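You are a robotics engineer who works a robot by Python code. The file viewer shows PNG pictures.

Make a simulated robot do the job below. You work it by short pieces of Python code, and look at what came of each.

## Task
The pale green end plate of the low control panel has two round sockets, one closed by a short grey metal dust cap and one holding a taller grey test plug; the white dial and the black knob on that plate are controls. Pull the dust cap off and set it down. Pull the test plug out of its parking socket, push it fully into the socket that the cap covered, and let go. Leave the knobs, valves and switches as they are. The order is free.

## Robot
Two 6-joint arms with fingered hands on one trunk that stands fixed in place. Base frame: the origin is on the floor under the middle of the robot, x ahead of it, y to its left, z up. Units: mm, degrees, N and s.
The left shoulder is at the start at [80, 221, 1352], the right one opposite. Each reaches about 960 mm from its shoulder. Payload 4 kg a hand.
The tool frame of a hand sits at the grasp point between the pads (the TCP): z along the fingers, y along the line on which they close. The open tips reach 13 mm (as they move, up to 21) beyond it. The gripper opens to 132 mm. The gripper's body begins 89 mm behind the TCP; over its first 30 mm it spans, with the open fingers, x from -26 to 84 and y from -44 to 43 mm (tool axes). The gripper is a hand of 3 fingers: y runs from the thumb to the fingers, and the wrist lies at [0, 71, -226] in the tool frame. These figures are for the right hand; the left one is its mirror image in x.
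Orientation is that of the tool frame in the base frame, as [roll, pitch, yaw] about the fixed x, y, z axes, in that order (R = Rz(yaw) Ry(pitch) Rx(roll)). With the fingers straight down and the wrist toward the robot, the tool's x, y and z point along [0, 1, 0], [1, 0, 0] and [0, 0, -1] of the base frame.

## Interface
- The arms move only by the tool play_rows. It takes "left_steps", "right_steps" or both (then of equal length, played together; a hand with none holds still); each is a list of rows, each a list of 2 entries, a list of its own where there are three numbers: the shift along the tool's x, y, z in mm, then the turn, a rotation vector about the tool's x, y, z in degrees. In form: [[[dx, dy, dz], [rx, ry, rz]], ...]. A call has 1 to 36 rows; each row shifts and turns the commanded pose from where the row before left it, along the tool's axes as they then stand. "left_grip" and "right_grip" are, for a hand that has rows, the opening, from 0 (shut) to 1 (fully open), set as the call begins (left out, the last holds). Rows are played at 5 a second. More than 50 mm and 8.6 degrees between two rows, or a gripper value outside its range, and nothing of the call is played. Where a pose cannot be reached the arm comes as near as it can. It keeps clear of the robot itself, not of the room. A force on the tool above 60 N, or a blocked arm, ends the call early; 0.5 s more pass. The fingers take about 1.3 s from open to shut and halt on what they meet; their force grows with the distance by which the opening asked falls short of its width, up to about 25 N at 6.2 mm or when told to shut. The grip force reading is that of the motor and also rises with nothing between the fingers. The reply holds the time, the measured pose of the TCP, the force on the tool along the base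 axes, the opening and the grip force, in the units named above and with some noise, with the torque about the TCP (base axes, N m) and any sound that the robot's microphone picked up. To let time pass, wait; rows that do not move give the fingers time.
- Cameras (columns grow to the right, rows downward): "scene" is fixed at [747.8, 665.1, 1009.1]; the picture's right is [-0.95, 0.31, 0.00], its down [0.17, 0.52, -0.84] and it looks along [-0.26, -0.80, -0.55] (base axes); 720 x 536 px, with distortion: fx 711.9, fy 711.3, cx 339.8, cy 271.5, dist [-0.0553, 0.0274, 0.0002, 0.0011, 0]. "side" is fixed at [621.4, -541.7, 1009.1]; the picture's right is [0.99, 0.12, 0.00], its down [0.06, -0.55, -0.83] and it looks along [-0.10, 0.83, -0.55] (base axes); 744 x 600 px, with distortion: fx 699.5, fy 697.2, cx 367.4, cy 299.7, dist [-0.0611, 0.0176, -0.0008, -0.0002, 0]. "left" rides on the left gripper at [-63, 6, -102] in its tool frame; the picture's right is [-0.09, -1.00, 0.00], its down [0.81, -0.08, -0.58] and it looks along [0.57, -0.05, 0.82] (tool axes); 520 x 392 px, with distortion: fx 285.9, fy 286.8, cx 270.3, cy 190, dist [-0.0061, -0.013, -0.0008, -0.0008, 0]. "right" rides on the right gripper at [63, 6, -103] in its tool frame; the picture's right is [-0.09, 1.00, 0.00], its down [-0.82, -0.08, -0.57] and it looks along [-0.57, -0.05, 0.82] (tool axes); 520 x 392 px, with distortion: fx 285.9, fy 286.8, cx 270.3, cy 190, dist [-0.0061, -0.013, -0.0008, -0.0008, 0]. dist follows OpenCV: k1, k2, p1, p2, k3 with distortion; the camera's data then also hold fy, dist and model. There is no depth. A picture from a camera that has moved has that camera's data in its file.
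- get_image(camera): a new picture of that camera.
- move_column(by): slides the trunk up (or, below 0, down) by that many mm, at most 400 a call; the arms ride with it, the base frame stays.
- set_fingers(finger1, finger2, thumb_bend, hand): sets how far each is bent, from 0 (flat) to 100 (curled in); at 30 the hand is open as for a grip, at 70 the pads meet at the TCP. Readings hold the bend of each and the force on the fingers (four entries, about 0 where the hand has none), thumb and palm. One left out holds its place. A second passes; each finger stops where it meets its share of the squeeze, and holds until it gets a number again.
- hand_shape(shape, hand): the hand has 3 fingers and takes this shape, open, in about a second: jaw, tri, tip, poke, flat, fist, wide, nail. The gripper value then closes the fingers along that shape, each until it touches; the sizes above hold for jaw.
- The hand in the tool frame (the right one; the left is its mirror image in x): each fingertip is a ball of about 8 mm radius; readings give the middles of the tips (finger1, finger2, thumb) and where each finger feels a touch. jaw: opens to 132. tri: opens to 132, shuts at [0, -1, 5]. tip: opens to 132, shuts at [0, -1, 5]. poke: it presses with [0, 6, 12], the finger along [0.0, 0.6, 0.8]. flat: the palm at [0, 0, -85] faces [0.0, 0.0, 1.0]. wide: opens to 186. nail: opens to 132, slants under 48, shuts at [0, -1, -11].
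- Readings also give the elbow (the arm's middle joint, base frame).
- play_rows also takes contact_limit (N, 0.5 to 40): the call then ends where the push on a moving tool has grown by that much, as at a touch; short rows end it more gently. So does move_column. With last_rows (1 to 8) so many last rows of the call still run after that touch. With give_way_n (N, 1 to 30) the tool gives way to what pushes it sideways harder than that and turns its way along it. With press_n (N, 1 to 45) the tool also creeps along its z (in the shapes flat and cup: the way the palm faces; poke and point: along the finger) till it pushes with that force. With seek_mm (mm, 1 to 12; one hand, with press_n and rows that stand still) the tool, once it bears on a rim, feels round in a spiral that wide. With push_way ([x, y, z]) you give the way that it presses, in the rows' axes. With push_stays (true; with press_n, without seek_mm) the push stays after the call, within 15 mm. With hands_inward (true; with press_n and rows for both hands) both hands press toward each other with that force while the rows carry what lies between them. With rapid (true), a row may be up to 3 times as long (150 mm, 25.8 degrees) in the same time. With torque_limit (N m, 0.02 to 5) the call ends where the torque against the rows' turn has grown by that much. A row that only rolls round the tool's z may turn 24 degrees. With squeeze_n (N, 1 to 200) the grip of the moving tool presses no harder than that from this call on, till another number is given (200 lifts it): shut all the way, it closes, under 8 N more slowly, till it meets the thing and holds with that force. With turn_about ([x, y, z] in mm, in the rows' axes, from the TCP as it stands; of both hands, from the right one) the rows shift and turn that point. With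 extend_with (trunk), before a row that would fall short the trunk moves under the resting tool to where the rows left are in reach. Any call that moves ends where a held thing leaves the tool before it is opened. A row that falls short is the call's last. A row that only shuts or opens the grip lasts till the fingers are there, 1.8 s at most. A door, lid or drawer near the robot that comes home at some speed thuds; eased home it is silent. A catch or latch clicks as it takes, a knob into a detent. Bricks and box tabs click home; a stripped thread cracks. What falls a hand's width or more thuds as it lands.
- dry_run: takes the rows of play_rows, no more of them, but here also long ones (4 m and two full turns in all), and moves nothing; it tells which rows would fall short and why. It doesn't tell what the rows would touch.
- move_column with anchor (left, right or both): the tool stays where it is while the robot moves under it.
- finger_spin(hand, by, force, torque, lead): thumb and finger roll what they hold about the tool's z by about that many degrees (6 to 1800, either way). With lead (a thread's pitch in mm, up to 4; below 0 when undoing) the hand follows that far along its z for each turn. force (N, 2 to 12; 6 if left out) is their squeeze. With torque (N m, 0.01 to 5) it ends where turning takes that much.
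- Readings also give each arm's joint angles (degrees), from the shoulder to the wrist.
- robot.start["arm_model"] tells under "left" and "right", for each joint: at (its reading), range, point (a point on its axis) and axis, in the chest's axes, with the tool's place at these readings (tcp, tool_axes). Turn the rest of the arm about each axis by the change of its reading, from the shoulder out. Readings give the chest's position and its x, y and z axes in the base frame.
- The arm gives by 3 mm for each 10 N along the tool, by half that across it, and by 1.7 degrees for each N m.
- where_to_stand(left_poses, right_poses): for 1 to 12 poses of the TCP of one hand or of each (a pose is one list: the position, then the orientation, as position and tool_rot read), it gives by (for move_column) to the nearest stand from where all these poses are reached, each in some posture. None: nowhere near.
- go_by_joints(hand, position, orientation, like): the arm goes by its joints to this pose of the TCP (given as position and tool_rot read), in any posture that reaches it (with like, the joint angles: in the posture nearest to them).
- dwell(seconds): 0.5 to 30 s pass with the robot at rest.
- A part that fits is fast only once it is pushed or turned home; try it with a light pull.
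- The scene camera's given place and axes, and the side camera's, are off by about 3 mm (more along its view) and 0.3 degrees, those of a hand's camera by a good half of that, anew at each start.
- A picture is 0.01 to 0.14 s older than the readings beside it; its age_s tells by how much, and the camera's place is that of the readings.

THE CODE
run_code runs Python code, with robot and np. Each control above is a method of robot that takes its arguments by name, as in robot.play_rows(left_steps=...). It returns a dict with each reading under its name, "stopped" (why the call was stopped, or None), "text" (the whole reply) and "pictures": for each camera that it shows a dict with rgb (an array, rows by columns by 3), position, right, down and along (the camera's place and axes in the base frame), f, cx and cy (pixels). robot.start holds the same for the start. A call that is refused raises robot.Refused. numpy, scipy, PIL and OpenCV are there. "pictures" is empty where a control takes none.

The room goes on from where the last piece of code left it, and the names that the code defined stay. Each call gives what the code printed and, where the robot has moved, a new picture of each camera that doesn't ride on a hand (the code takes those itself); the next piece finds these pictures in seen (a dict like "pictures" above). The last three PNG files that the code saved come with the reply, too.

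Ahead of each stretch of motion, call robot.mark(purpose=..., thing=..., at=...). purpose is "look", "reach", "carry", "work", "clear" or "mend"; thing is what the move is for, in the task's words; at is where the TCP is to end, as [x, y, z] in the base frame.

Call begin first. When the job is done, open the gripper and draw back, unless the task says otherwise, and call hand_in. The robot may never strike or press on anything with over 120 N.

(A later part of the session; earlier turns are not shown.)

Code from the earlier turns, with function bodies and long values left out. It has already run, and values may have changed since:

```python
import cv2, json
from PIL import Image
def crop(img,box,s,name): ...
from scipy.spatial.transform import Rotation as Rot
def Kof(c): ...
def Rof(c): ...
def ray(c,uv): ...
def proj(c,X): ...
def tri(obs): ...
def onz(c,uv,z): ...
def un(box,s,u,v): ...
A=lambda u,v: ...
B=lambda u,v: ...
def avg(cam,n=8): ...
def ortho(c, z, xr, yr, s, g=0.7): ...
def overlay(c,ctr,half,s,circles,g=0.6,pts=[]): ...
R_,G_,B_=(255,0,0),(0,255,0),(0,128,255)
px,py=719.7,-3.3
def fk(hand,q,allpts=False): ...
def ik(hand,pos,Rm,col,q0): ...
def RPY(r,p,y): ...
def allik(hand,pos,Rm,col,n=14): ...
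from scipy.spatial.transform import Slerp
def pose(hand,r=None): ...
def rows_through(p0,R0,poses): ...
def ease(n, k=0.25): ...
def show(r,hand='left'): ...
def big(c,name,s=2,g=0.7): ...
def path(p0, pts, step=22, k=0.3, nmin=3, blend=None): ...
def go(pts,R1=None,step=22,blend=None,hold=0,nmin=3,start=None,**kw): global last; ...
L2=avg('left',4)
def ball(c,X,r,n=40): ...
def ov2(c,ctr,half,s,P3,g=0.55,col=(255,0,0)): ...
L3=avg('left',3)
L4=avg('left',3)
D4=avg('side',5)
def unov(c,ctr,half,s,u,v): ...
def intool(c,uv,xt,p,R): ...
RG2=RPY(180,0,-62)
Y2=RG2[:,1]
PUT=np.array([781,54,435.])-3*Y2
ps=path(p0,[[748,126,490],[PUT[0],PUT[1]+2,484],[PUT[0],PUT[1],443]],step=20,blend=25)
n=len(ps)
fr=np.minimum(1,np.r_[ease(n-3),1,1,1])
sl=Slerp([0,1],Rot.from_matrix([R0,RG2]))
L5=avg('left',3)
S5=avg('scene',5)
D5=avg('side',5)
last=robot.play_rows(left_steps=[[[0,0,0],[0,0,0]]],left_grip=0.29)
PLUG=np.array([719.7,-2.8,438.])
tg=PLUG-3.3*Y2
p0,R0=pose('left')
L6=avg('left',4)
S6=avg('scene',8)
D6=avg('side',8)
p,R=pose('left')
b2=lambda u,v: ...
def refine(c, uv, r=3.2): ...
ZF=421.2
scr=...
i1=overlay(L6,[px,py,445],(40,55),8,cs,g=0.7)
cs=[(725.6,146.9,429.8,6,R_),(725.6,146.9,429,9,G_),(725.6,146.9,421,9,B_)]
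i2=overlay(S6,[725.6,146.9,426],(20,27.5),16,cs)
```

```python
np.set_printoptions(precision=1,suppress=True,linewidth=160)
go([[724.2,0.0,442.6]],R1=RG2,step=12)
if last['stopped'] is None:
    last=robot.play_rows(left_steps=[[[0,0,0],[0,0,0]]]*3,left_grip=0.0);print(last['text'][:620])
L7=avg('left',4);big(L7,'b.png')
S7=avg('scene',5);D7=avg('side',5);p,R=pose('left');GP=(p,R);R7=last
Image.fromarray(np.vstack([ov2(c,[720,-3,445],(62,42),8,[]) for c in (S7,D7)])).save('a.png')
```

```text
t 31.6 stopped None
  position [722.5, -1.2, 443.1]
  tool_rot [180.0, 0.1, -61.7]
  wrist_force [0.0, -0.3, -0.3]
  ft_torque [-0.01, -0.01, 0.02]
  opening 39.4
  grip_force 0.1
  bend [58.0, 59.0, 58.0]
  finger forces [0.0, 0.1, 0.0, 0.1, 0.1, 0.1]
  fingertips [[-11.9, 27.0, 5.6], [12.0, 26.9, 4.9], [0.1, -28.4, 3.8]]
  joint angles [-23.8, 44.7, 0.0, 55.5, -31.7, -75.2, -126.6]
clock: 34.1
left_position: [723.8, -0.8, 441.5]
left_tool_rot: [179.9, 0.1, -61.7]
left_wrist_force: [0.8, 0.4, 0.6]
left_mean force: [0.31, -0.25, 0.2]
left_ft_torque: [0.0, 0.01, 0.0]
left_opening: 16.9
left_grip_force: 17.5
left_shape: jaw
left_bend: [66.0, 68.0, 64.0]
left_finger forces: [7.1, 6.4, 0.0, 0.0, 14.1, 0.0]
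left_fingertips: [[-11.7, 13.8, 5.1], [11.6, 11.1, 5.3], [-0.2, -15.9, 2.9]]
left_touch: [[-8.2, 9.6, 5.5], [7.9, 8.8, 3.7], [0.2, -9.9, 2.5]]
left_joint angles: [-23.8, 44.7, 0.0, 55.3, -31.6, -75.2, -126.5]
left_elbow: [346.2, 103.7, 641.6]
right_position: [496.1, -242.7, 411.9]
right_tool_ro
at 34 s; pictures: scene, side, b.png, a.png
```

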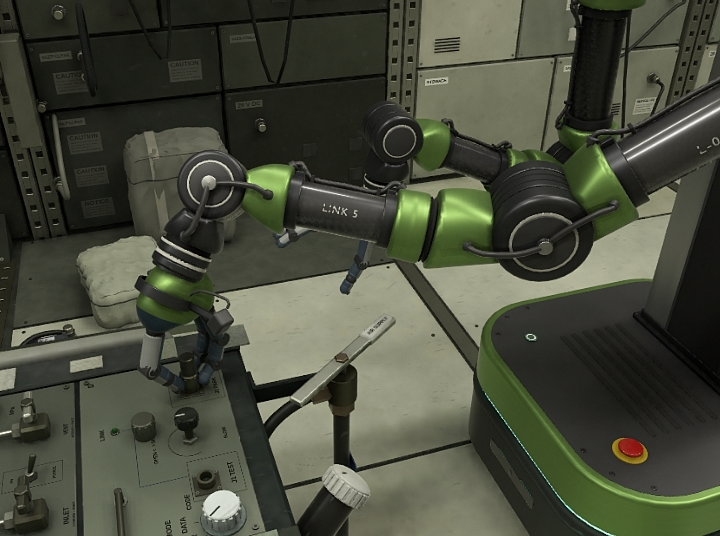

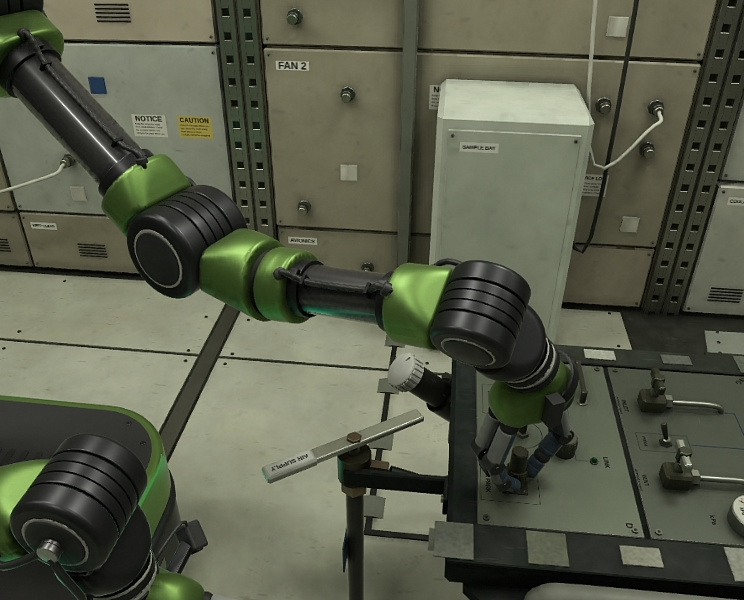

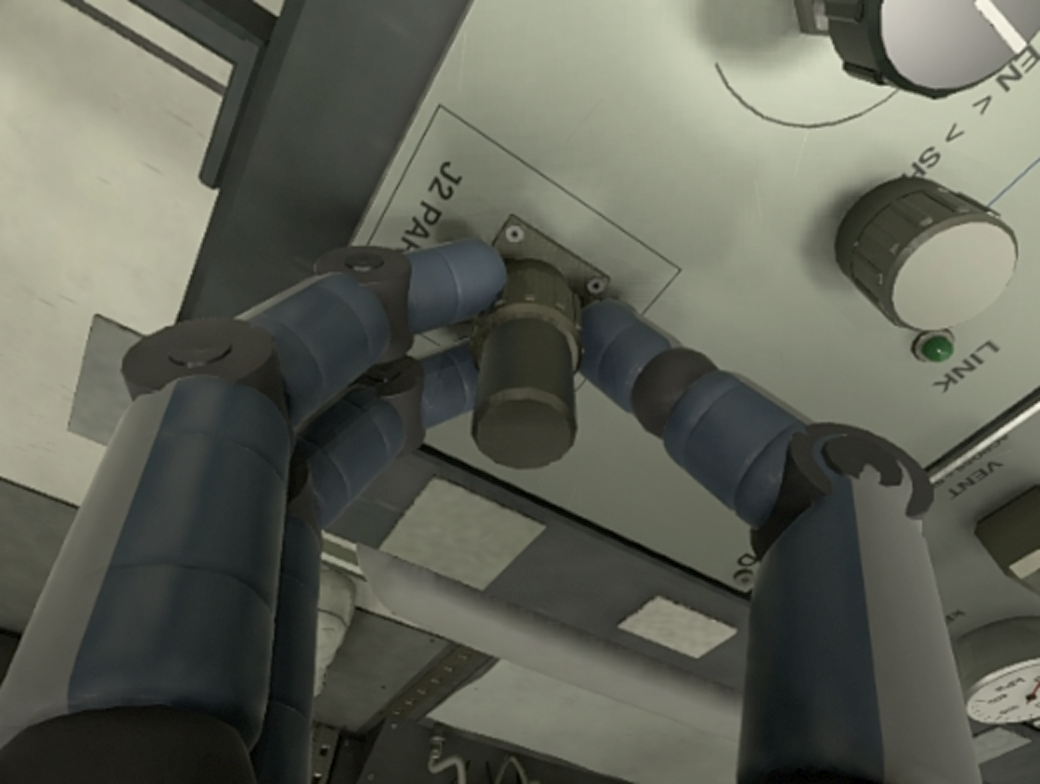

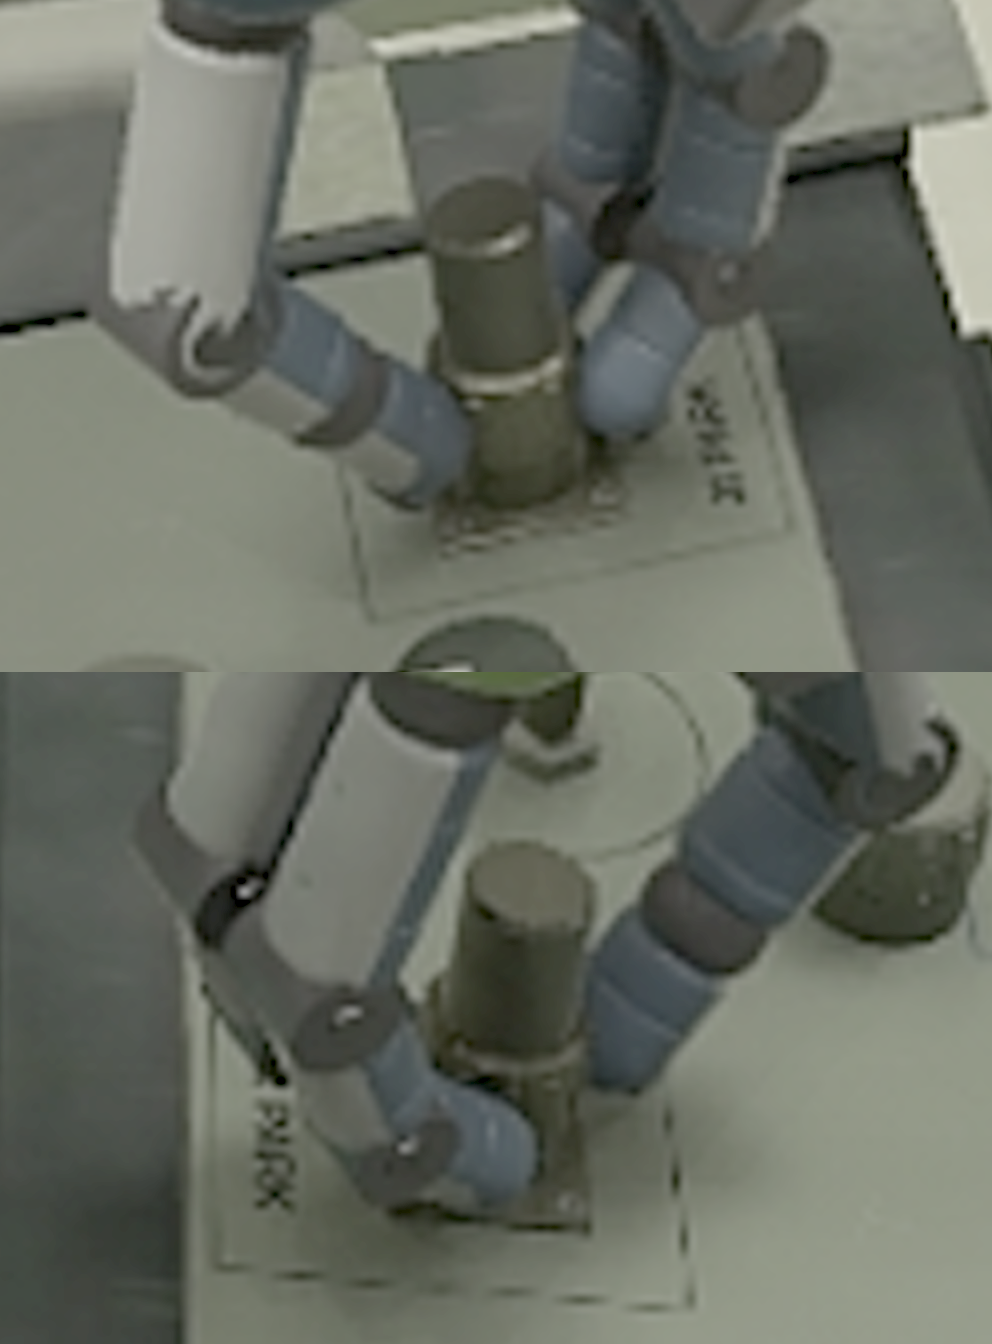

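```python
robot.mark(purpose='work',thing='test plug',at=[724,-1,475])
last=robot.play_rows(left_steps=[[[0,0,-d],[0,0,0]] for d in (1,1.5,1.5,1.5)]);show(last);print(last['left_touch'],[l for l in last['text'].split('\n') if 'sound' in l or 'hear' in l])
L8=avg('left',3)
Image.fromarray(np.hstack([cv2.resize(c['rgb'][90:250,200:330],None,fx=4,fy=4,interpolation=cv2.INTER_CUBIC) for c in (L7,L8)])).save('a.png')
```

```text
t 36.0 stopped None
  position [724.7, -0.8, 448.9]
  tool_rot [180.0, 0.1, -61.7]
  wrist_force [-1.1, 0.2, -0.1]
  ft_torque [-0.01, 0.01, 0.02]
  opening 16.5
  grip_force 17.8
  bend [66.0, 68.0, 65.0]
  finger forces [9.8, 8.4, 0.0, 0.1, 15.9, 0.1]
  fingertips [[-11.1, 15.2, 5.0], [12.5, 11.5, 4.8], [-0.2, -15.9, 2.9]]
  joint angles [-23.8, 45.1, 0.0, 55.9, -31.5, -75.9, -127.0]
[[-7.7, 11.1, 4.6], [7.0, 8.8, 3.4], [0.1, -10.4, 4.0]] ['heard: pop']
at 36 s; pictures: scene, side, a.png
```

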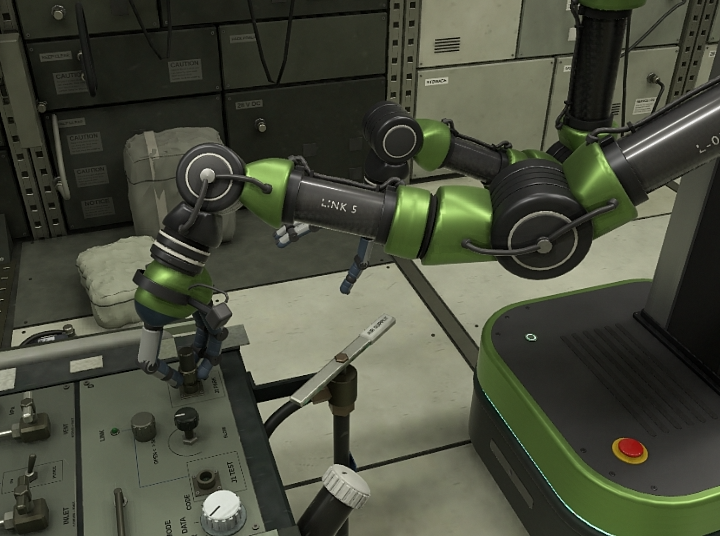

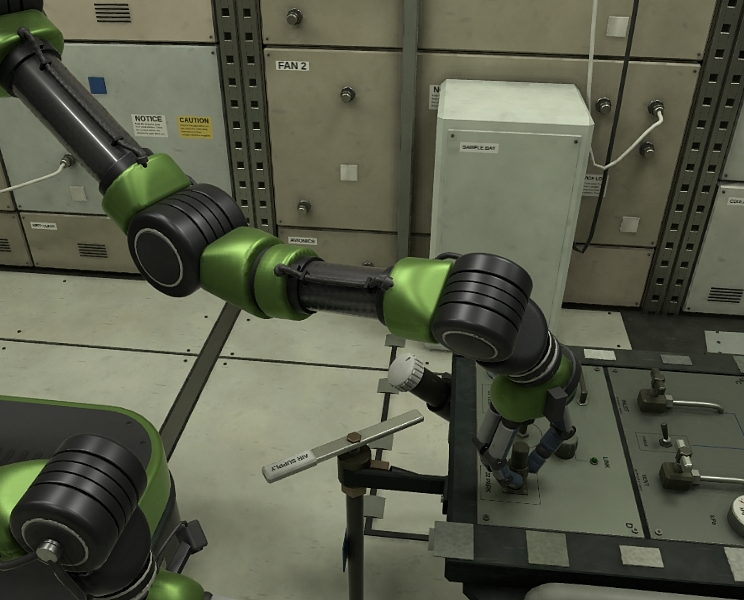

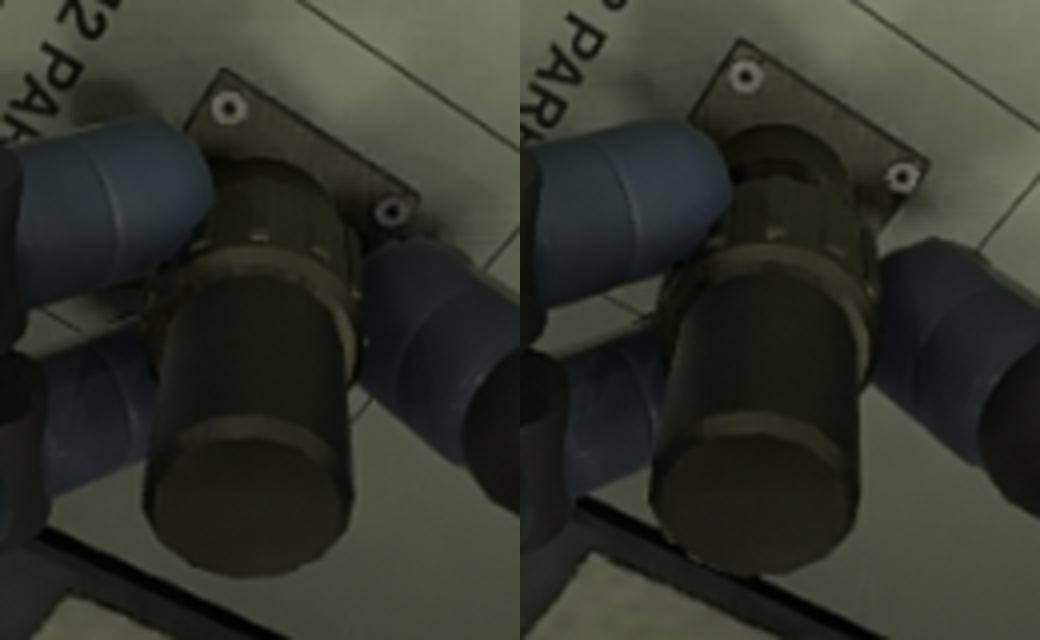

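```python
last=robot.play_rows(left_steps=[[[0,0,-d],[0,0,0]] for d in (2,3,5,7,7,4)]);show(last)
L9=avg('left',4);S9=avg('scene',8);D9=avg('side',8);p,R=pose('left');T9=(p,R)
Image.fromarray(np.hstack([ov2(c,[720,-3,460],(32,50),9,[]) for c in (S9,D9)])).save('a.png')
Image.fromarray(np.hstack([cv2.resize((255*(c['rgb'][70:250,200:330]/255.)**.6).astype(np.uint8),None,fx=4,fy=4,interpolation=cv2.INTER_CUBIC) for c in (L7,L9)])).save('b.png')
```

```text
t 37.6 stopped None
  position [723.5, -0.4, 476.4]
  tool_rot [180.0, 0.1, -61.7]
  wrist_force [-0.3, 0.1, -0.4]
  ft_torque [-0.01, -0.02, 0.0]
  opening 16.5
  grip_force 17.8
  bend [66.0, 68.0, 65.0]
  finger forces [9.8, 8.4, 0.0, 0.1, 16.0, 0.0]
  fingertips [[-11.1, 15.2, 5.0], [12.5, 11.5, 4.8], [-0.2, -15.9, 2.9]]
  joint angles [-23.7, 45.5, 0.0, 59.5, -31.1, -79.4, -129.2]
at 38 s; pictures: scene, side, a.png, b.png
```

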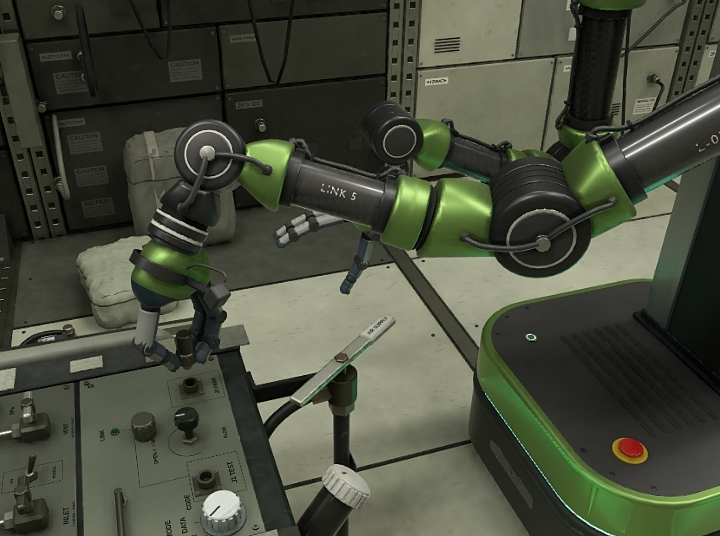

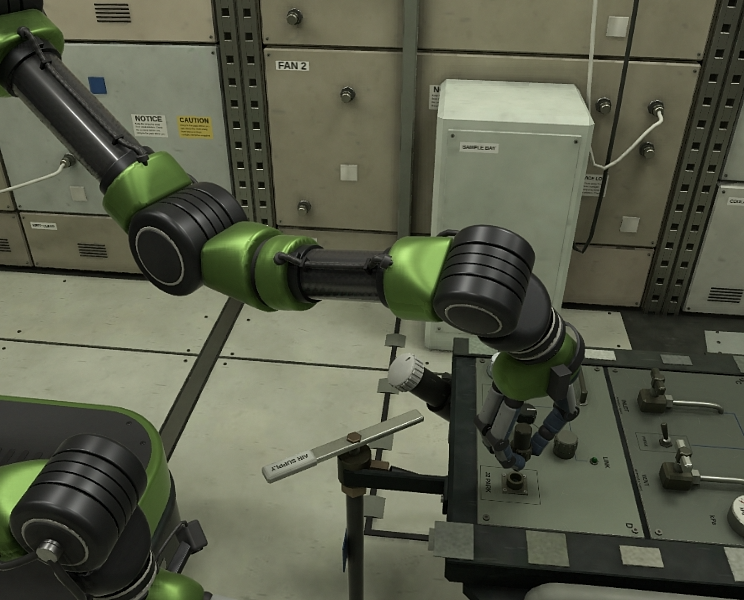

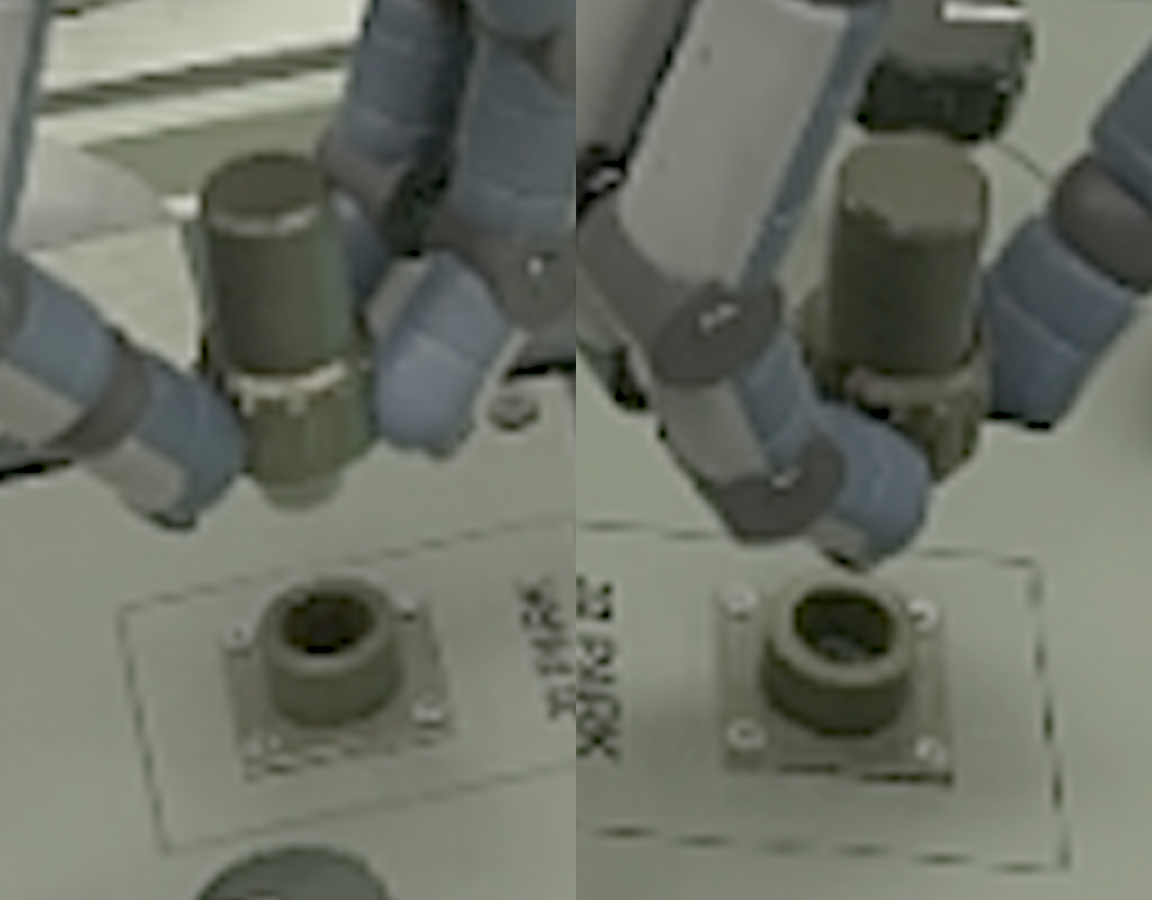

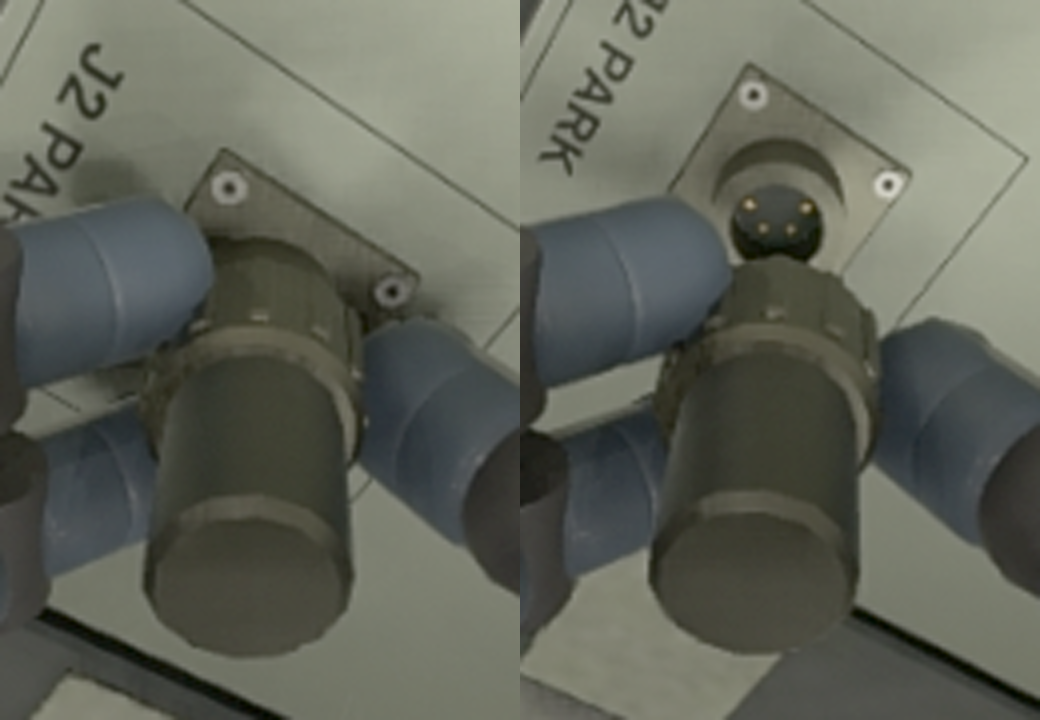

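```python
np.set_printoptions(precision=2,suppress=True,linewidth=160)
def fitcircle(cams,X0,r0,fixr=False):
    # dark bore against bright rim: maximise the radial gradient
    from scipy.optimize import minimize
    from scipy.ndimage import map_coordinates
    t=np.linspace(0,2*np.pi,60,endpoint=False);U=np.c_[np.cos(t),np.sin(t),0*t]
    gs=[cv2.cvtColor(c['rgb'],cv2.COLOR_RGB2GRAY).astype(float) for c in cams]
    def f(x):
        s=0
        for c,g in zip(cams,gs):
            a=proj(c,x[:3]+U*(x[3]+.8));b=proj(c,x[:3]+U*(x[3]-.8))
            s+=map_coordinates(g,a.T[::-1],order=1).mean()-map_coordinates(g,b.T[::-1],order=1).mean()
        return -s
    x0=np.r_[X0,r0]
    return minimize(f,x0,method='Nelder-Mead',options=dict(initial_simplex=np.vstack([x0,x0+np.eye(4)*.6]),xatol=.01,fatol=.001)).x
mp=fitcircle([S9,D9],[719.7,-3.3,430],6);mt=fitcircle([S9,D4],[725.6,146.9,429.8],6)
print(mp,mt,mt-mp)
scr={'L7':(L7,[(515,233),(596,286)]),'L9':(L9,[(2*(200+(753-520)/4),2*(70+94/4)),(2*(200+(888-520)/4),2*(70+184/4))])}
for k,(c,l) in scr.items():
    X=np.array([onz(c,refine(c,b2(*a)),ZF) for a in l]);d=X[1]-X[0]
    print(k,'side',np.linalg.norm(d).round(2),'centre',((X[0]+X[1])/2+np.array([d[1],-d[0],0])/2))
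dz=T9[0][2]-GP[0][2];ax,ay=719.7+T9[0][0]-GP[0][0],-3.3+T9[0][1]-GP[0][1]
cs=[(ax,ay,470.6+dz,8.5,R_),(ax,ay,431+dz,10.5,G_),(ax,ay,422+dz,5.6,B_),(mp[0],mp[1],mp[2],mp[3],R_)]
Image.fromarray(np.hstack([overlay(c,[720,-3,462],(26,48),10,cs) for c in (S9,D9)])).save('a.png')
print(tri([(S9,unov(S9,[720,-3,460],(32,50),9,265,188)),(D9,unov(D9,[720,-3,460],(32,50),9,913-576,182))]),ax,ay,470.6+dz)
```

```text
[720.28  -2.7  430.49   6.38] [725.62 146.89 429.65   6.32] [  5.34 149.59  -0.83  -0.06]
L7 side 22.69 centre [721.44  -1.27 421.2 ]
L9 side 22.57 centre [720.84  -0.68 421.2 ]
(array([719.23,  -2.87, 504.25]), [0.2, 0.2]) 719.4000000000001 -2.8999999999999995 505.5
at 38 s; pictures: a.png
```

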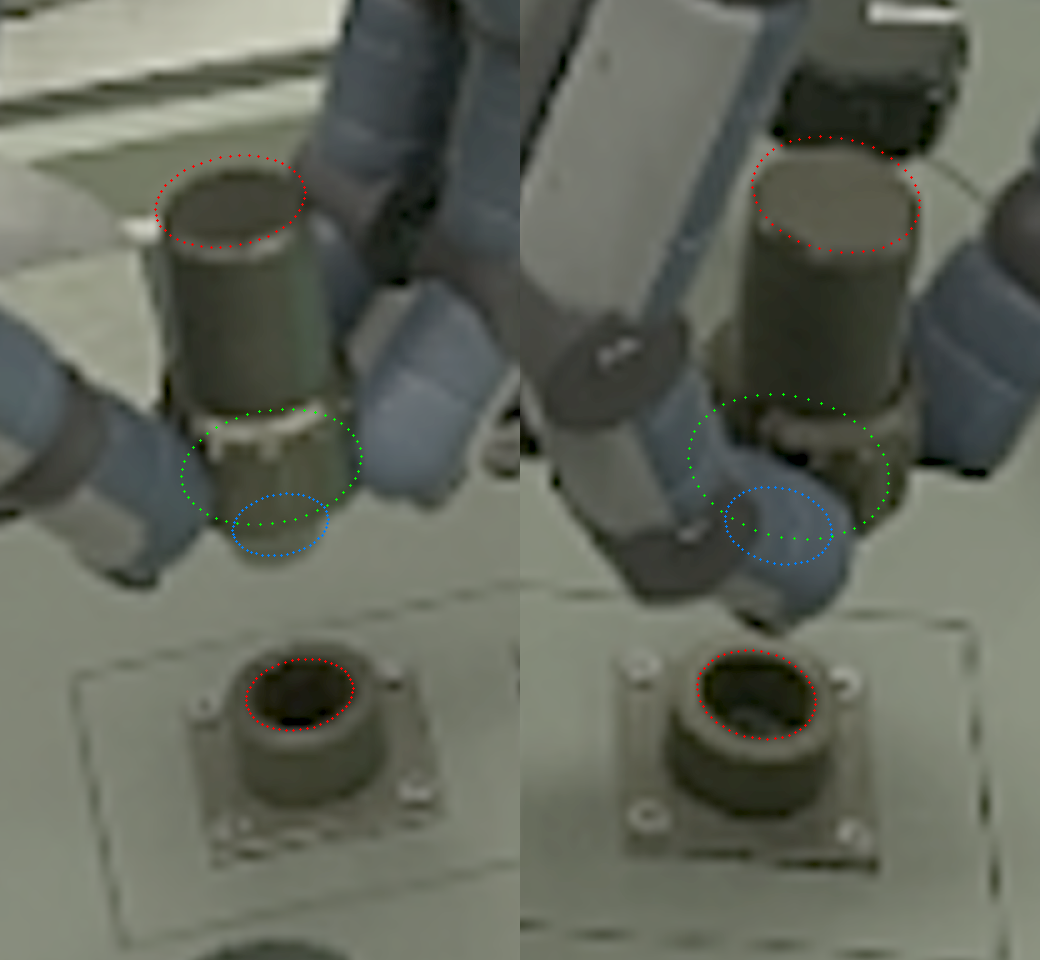

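```python
np.set_printoptions(precision=1,suppress=True,linewidth=160)
TT=GP[0]+[5.4,149.8,0]
robot.mark(purpose='carry',thing='test plug',at=TT.round(1).tolist())
p0,R0=pose('left')
go([[724.5,32,495],[TT[0],TT[1],495],[TT[0],TT[1],457]],R1=R0,step=20,blend=24,hold=1)
LA=avg('left',4);SA=avg('scene',8);DA=avg('side',8);p,R=pose('left');TA=(p,R)
Image.fromarray(np.hstack([ov2(c,[726,147,450],(32,50),9,[]) for c in (SA,DA)])).save('a.png')
Image.fromarray(np.hstack([cv2.resize((255*(c['rgb'][70:250,200:330]/255.)**.6).astype(np.uint8),None,fx=4,fy=4,interpolation=cv2.INTER_CUBIC) for c in (L9,LA)])).save('b.png')
```

```text
t 40.6 stopped None
  position [730.9, 147.6, 457.8]
  tool_rot [180.0, 0.1, -61.7]
  wrist_force [-0.1, 0.0, -0.9]
  ft_torque [-0.01, 0.0, -0.02]
  opening 16.5
  grip_force 17.5
  bend [66.0, 68.0, 65.0]
  finger forces [10.0, 8.6, 0.0, 0.1, 16.0, 0.0]
  fingertips [[-11.1, 15.2, 5.0], [12.5, 11.5, 4.8], [-0.2, -15.9, 2.9]]
  joint angles [-10.3, 38.0, 0.0, 70.2, -24.4, -76.2, -142.3]
at 41 s; pictures: scene, side, a.png, b.png
```

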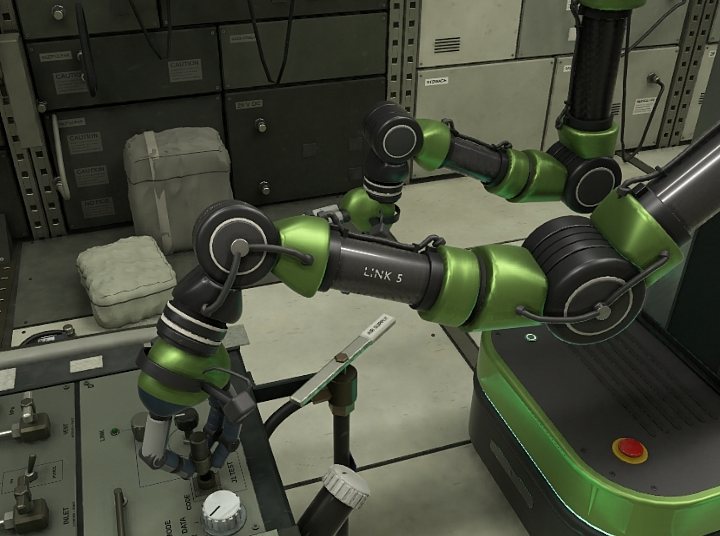

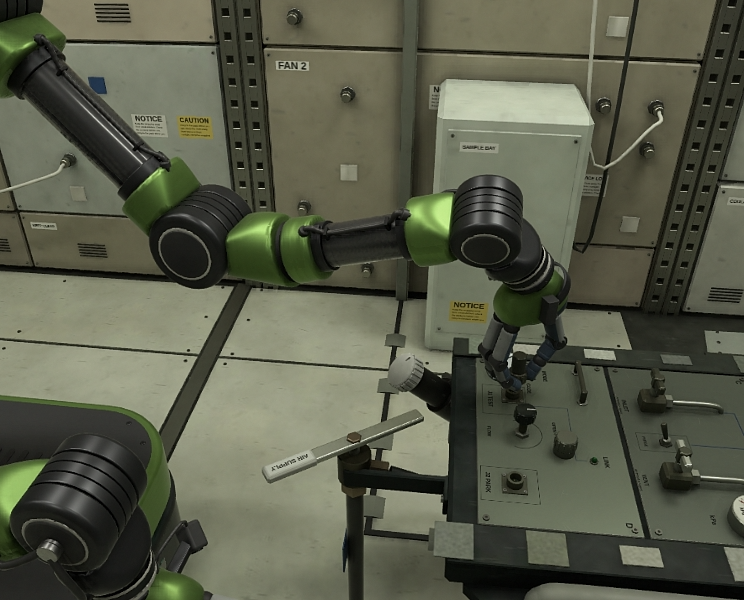

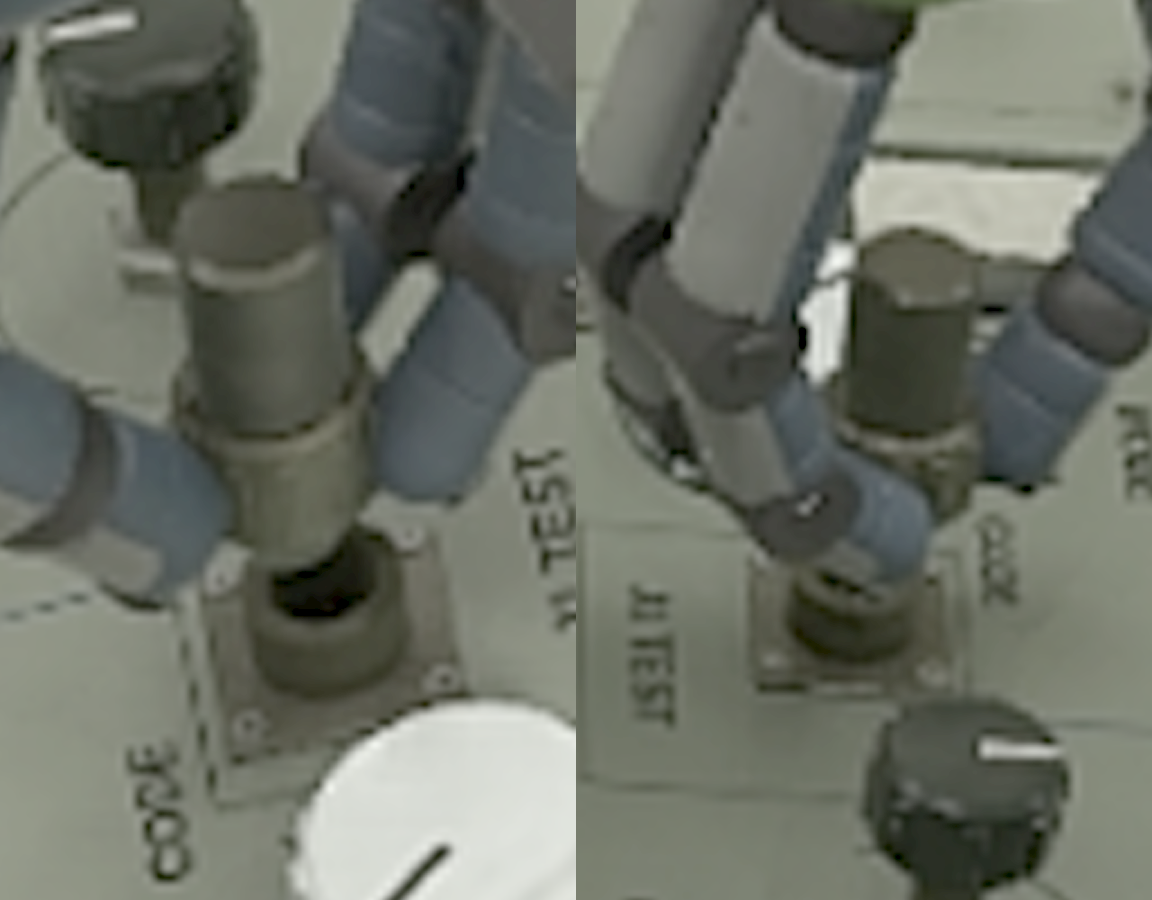

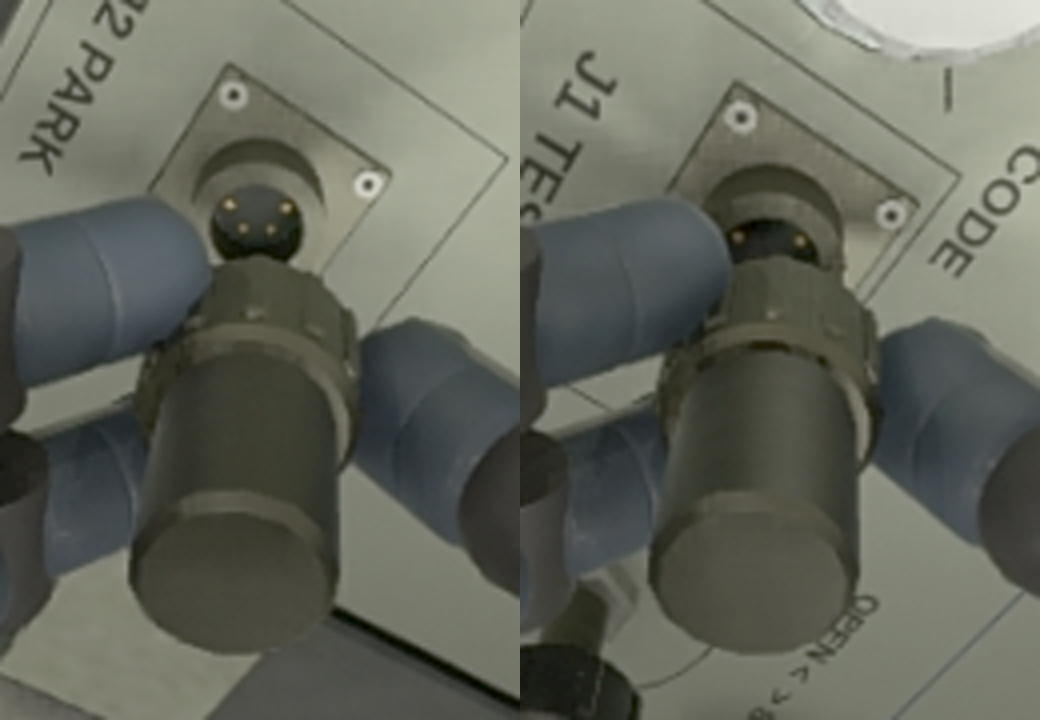

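```python
np.set_printoptions(precision=2,suppress=True,linewidth=160)
def centre(c,l):
    X=np.array([onz(c,refine(c,a),ZF) for a in l]);d=X[1]-X[0]
    return (X[0]+X[1])/2+np.array([d[1],-d[0],0])/2,np.linalg.norm(d)
c4=lambda u,v:(200+(u-520+.5)/4-.5,70+(v+.5)/4-.5)
cA,sA=centre(LA,[c4(741,117),c4(890,214)]);c9,s9=centre(L9,[c4(753,94),c4(888,184)]);c7,s7=centre(L7,[b2(515,233),b2(596,286)])
print('socket - TCP: seated',c7-GP[0],s7,' lifted',c9-T9[0],s9,' now',cA-TA[0],sA)
print('correction by hand cam',(cA-TA[0])-(c7-GP[0]))
top=tri([(SA,unov(SA,[726,147,450],(32,50),9,252,226)),(DA,unov(DA,[726,147,450],(32,50),9,916-576,265))]);print('top',top)
ax,ay=mt[0]+1.8,mt[1]-1.2
cs=[(top[0][0],top[0][1],top[0][2],8.5,R_),(ax,ay,445.7,10.5,G_),(ax,ay,437,5.6,B_),(mt[0],mt[1],mt[2],mt[3],R_)]
Image.fromarray(np.hstack([overlay(c,[726,147,456],(24,44),11,cs) for c in (SA,DA)])).save('a.png')
```

```text
socket - TCP: seated [ -2.36  -0.47 -20.3 ] 22.691933784565084  lifted [ -2.64  -0.28 -55.2 ] 22.534665675092246  now [ -5.52   1.3  -36.6 ] 22.755366838303885
correction by hand cam [ -3.16   1.78 -16.3 ]
top (array([726.94, 144.6 , 485.55]), [0.04, 0.04])
at 41 s; pictures: a.png
```

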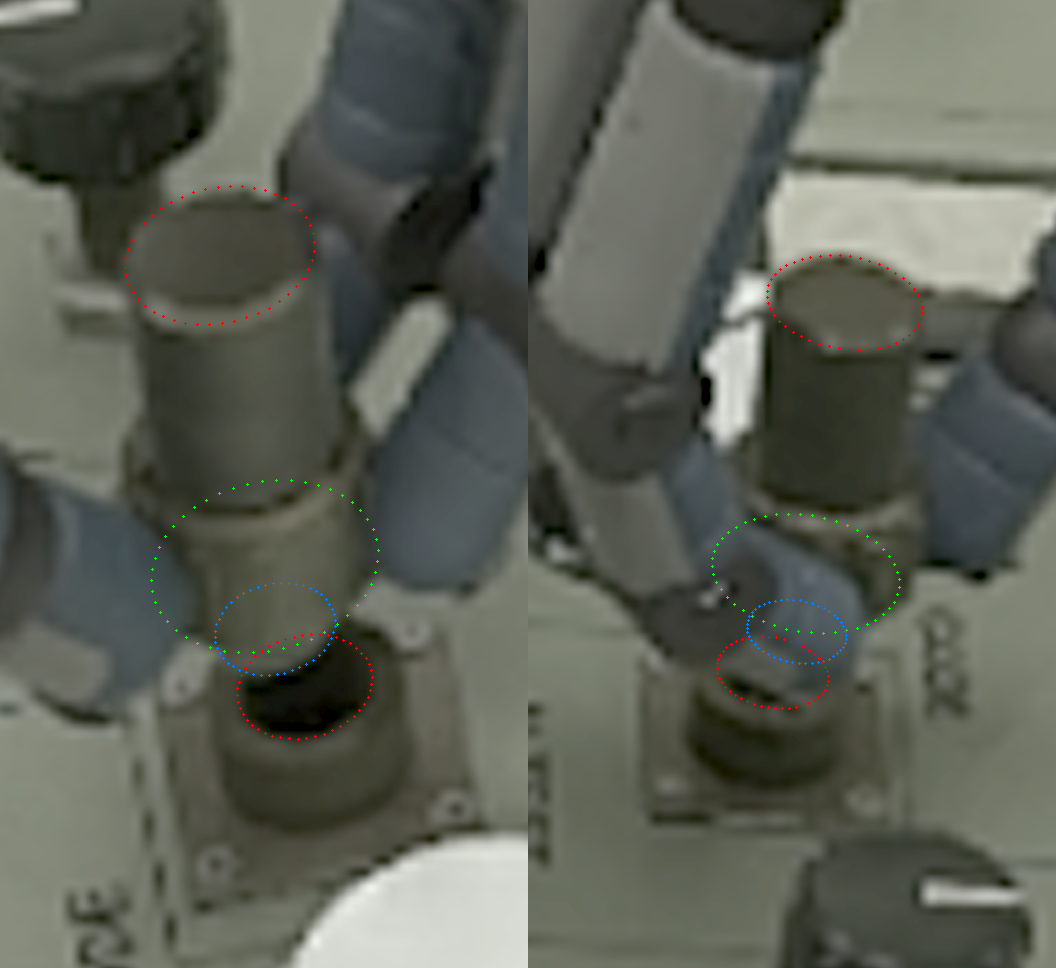

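```python
robot.mark(purpose='work',thing='test plug',at=[728.2,149.4,441.5])
def shift(vs,**kw):
    global last
    R=pose('left')[1]
    last=robot.play_rows(left_steps=[[(R.T@np.array(v,float)).tolist(),[0,0,0]] for v in vs],**kw);show(last)
    print([l for l in last['text'].split('\n') if 'heard' in l or 'left_mean' in l or 'left_touch' in l]);return last
shift([[-1.5,1.0,-2],[-1.2,0.8,-2]])
LB=avg('left',4);SB=avg('scene',8);DB=avg('side',8);TB=pose('left')
guess=[proj(LB,cA+[sx*11.33,11.33,0])[0] for sx in (-1,1)]
cB,sB=centre(LB,guess);print('correction',(cB-TB[0])-(c7-GP[0]),sB)
cs=[(mt[0],mt[1],433,5.6,B_),(mt[0],mt[1],mt[2],mt[3],R_),(mt[0],mt[1],441.7,10.5,G_)]
Image.fromarray(np.hstack([overlay(c,[726,147,452],(24,44),11,cs) for c in (SB,DB)])).save('a.png')
Image.fromarray(np.hstack([cv2.resize((255*(c['rgb'][70:250,200:330]/255.)**.6).astype(np.uint8),None,fx=4,fy=4,interpolation=cv2.INTER_CUBIC) for c in (L8,LB)])).save('b.png')
```

```text
t 41.4 stopped None
  position [728.6, 149.8, 454.3]
  tool_rot [179.9, 0.1, -61.7]
  wrist_force [-0.2, -0.6, -0.6]
  ft_torque [0.0, 0.03, 0.01]
  opening 16.6
  grip_force 17.8
  bend [66.0, 68.0, 65.0]
  finger forces [10.4, 7.8, 0.0, 0.0, 15.4, 0.0]
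  fingertips [[-11.1, 15.2, 5.0], [12.2, 12.4, 5.1], [-0.2, -15.9, 2.9]]
  joint angles [-10.2, 37.3, 0.0, 70.8, -24.4, -76.0, -142.4]
['left_touch: [[-7.4, 10.3, 4.7], [7.1, 8.7, 5.1], [0.1, -9.9, 2.5]]']
correction [ -1.45  -0.03 -12.8 ] 22.572799715541798
at 41 s; pictures: scene, side, a.png, b.png
```

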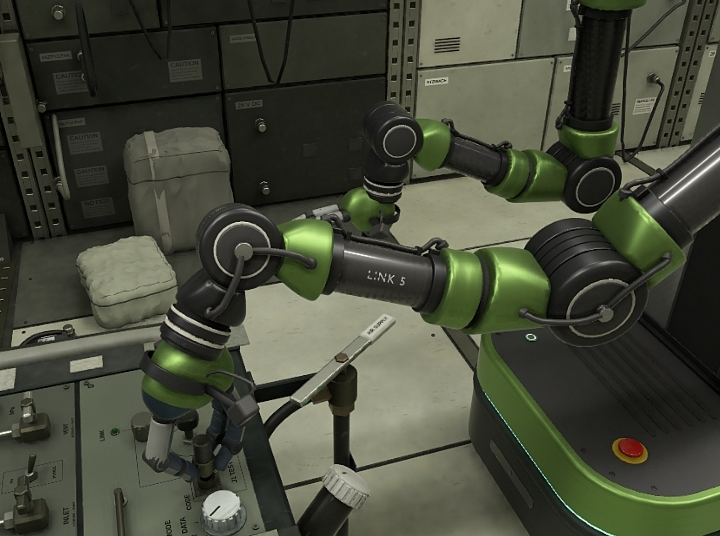

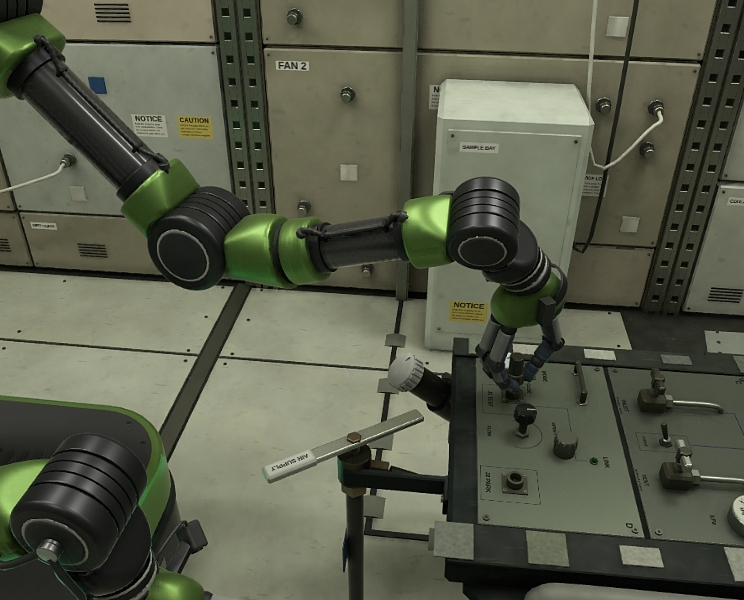

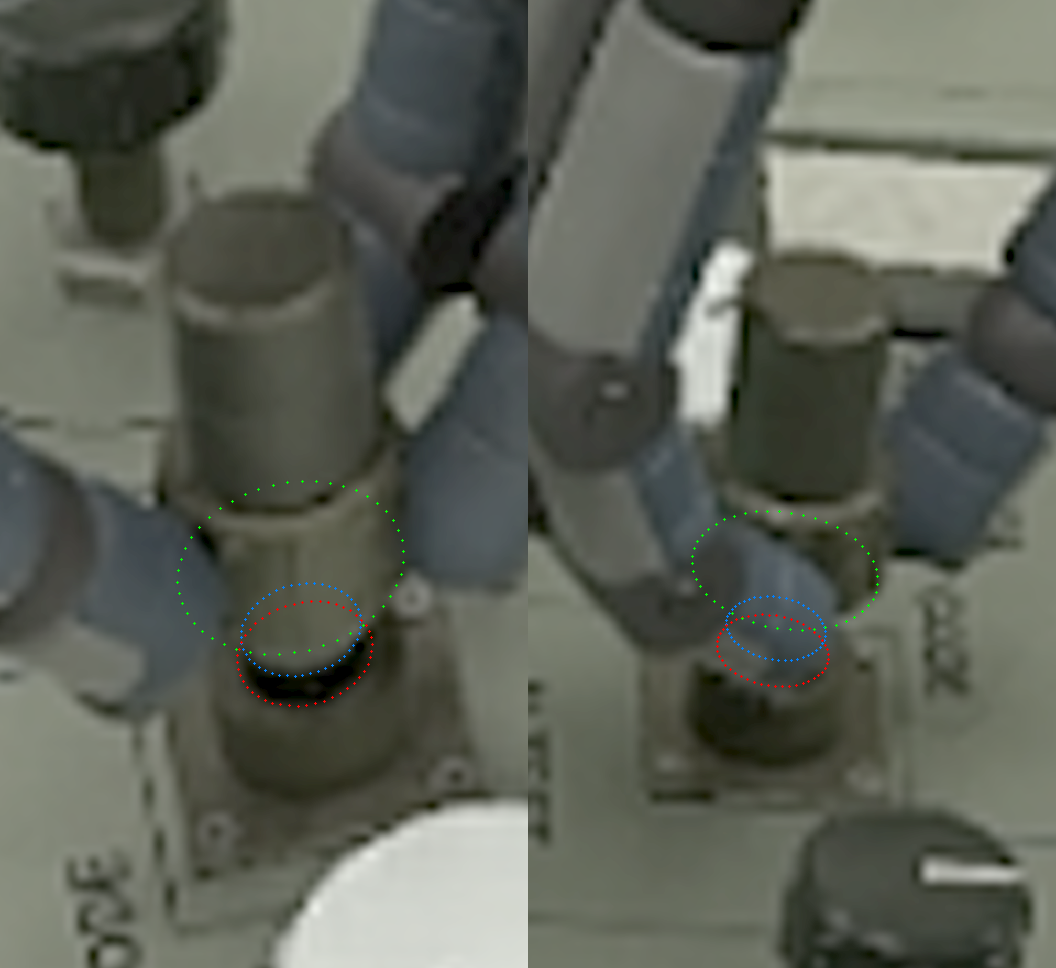

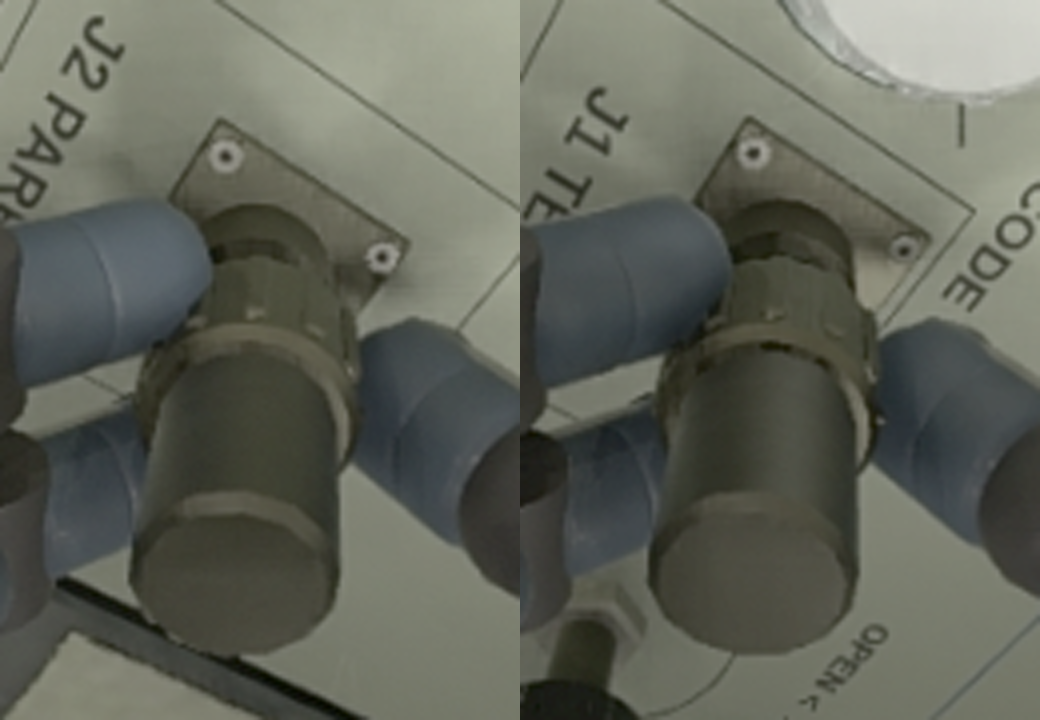

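```python
print(guess,c4(753,152),c4(903,246))
cB,sB=centre(LB,[c4(753,152),c4(903,246)]);print('correction',(cB-TB[0])-(c7-GP[0]),sB)
c8,s8=centre(L8,[c4(226+520,156),c4(381+520,257)]);print('L8',c8-np.array([724.7,-0.8,448.9])-(c7-GP[0]),s8)
for c,T in ((L7,GP),(L9,T9),(LA,TA),(LB,TB)): print(T[1].T@(c['position']-T[0]),T[1].T@c['along']*100)
LB2=avg('left',4)
print(refine(LB,c4(753,152)),refine(LB2,c4(753,152)))
```

```text
[array([258.39, 109.05]), array([296.22, 133.38])] (257.875, 107.625) (295.375, 131.125)
correction [ -1.43   0.01 -12.8 ] 22.551085745305944
L8 [-2.3   0.14 -7.4 ] 22.679701600217072
[ -63.25    5.52 -102.58] [57.39 -5.6  81.7 ]
[ -63.31    4.62 -100.89] [57.52 -5.31 81.63]
[ -63.82    5.14 -103.39] [57.34 -5.17 81.76]
[ -64.09    6.65 -101.78] [57.46 -5.41 81.66]
(np.float64(257.875), np.float64(107.825)) (np.float64(257.875), np.float64(107.825))
at 41 s; pictures: none, as the robot has not moved
```

```python
def tcam(c):
    d=dict(c);d.update(position=np.array([-63.5,5.5,-102.2]),right=np.array([-.092,-.996,0]),down=np.array([.814,-.075,-.576]),along=np.array([.574,-.053,.817]));return d
def centreT(c,l,zt):
    X=np.array([onz(tcam(c),refine(c,a),zt) for a in l]);d=X[1]-X[0]
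    return (X[0]+X[1])/2-np.array([d[1],-d[0],0])/2,np.linalg.norm(d)
res={}
for k,c,l,z in (('L7',L7,[b2(515,233),b2(596,286)],442.2),('L8',L8,[c4(746,156),c4(901,257)],448.4),('L9',L9,[c4(753,94),c4(888,184)],476.3),('LA',LA,[c4(741,117),c4(890,214)],457.9),('LB',LB,[c4(753,152),c4(903,246)],454.1)):
    res[k],s=centreT(c,l,z-ZF);print(k,res[k],round(s,2))
print('base correction',RG2@(res['LB']-res['L7']),RG2@(res['LB']-res['L8']))
```

```text
L7 [-0.81  2.62 21.  ] 22.75
L8 [-2.39  3.37 27.2 ] 22.52
L9 [-0.93  3.31 55.1 ] 22.69
LA [-3.77  4.41 36.7 ] 22.59
LB [-0.81  2.52 32.9 ] 22.58
base correction [  0.1    0.05 -11.9 ] [ 1.49 -1.   -5.7 ]
at 41 s; pictures: none, as the robot has not moved
```

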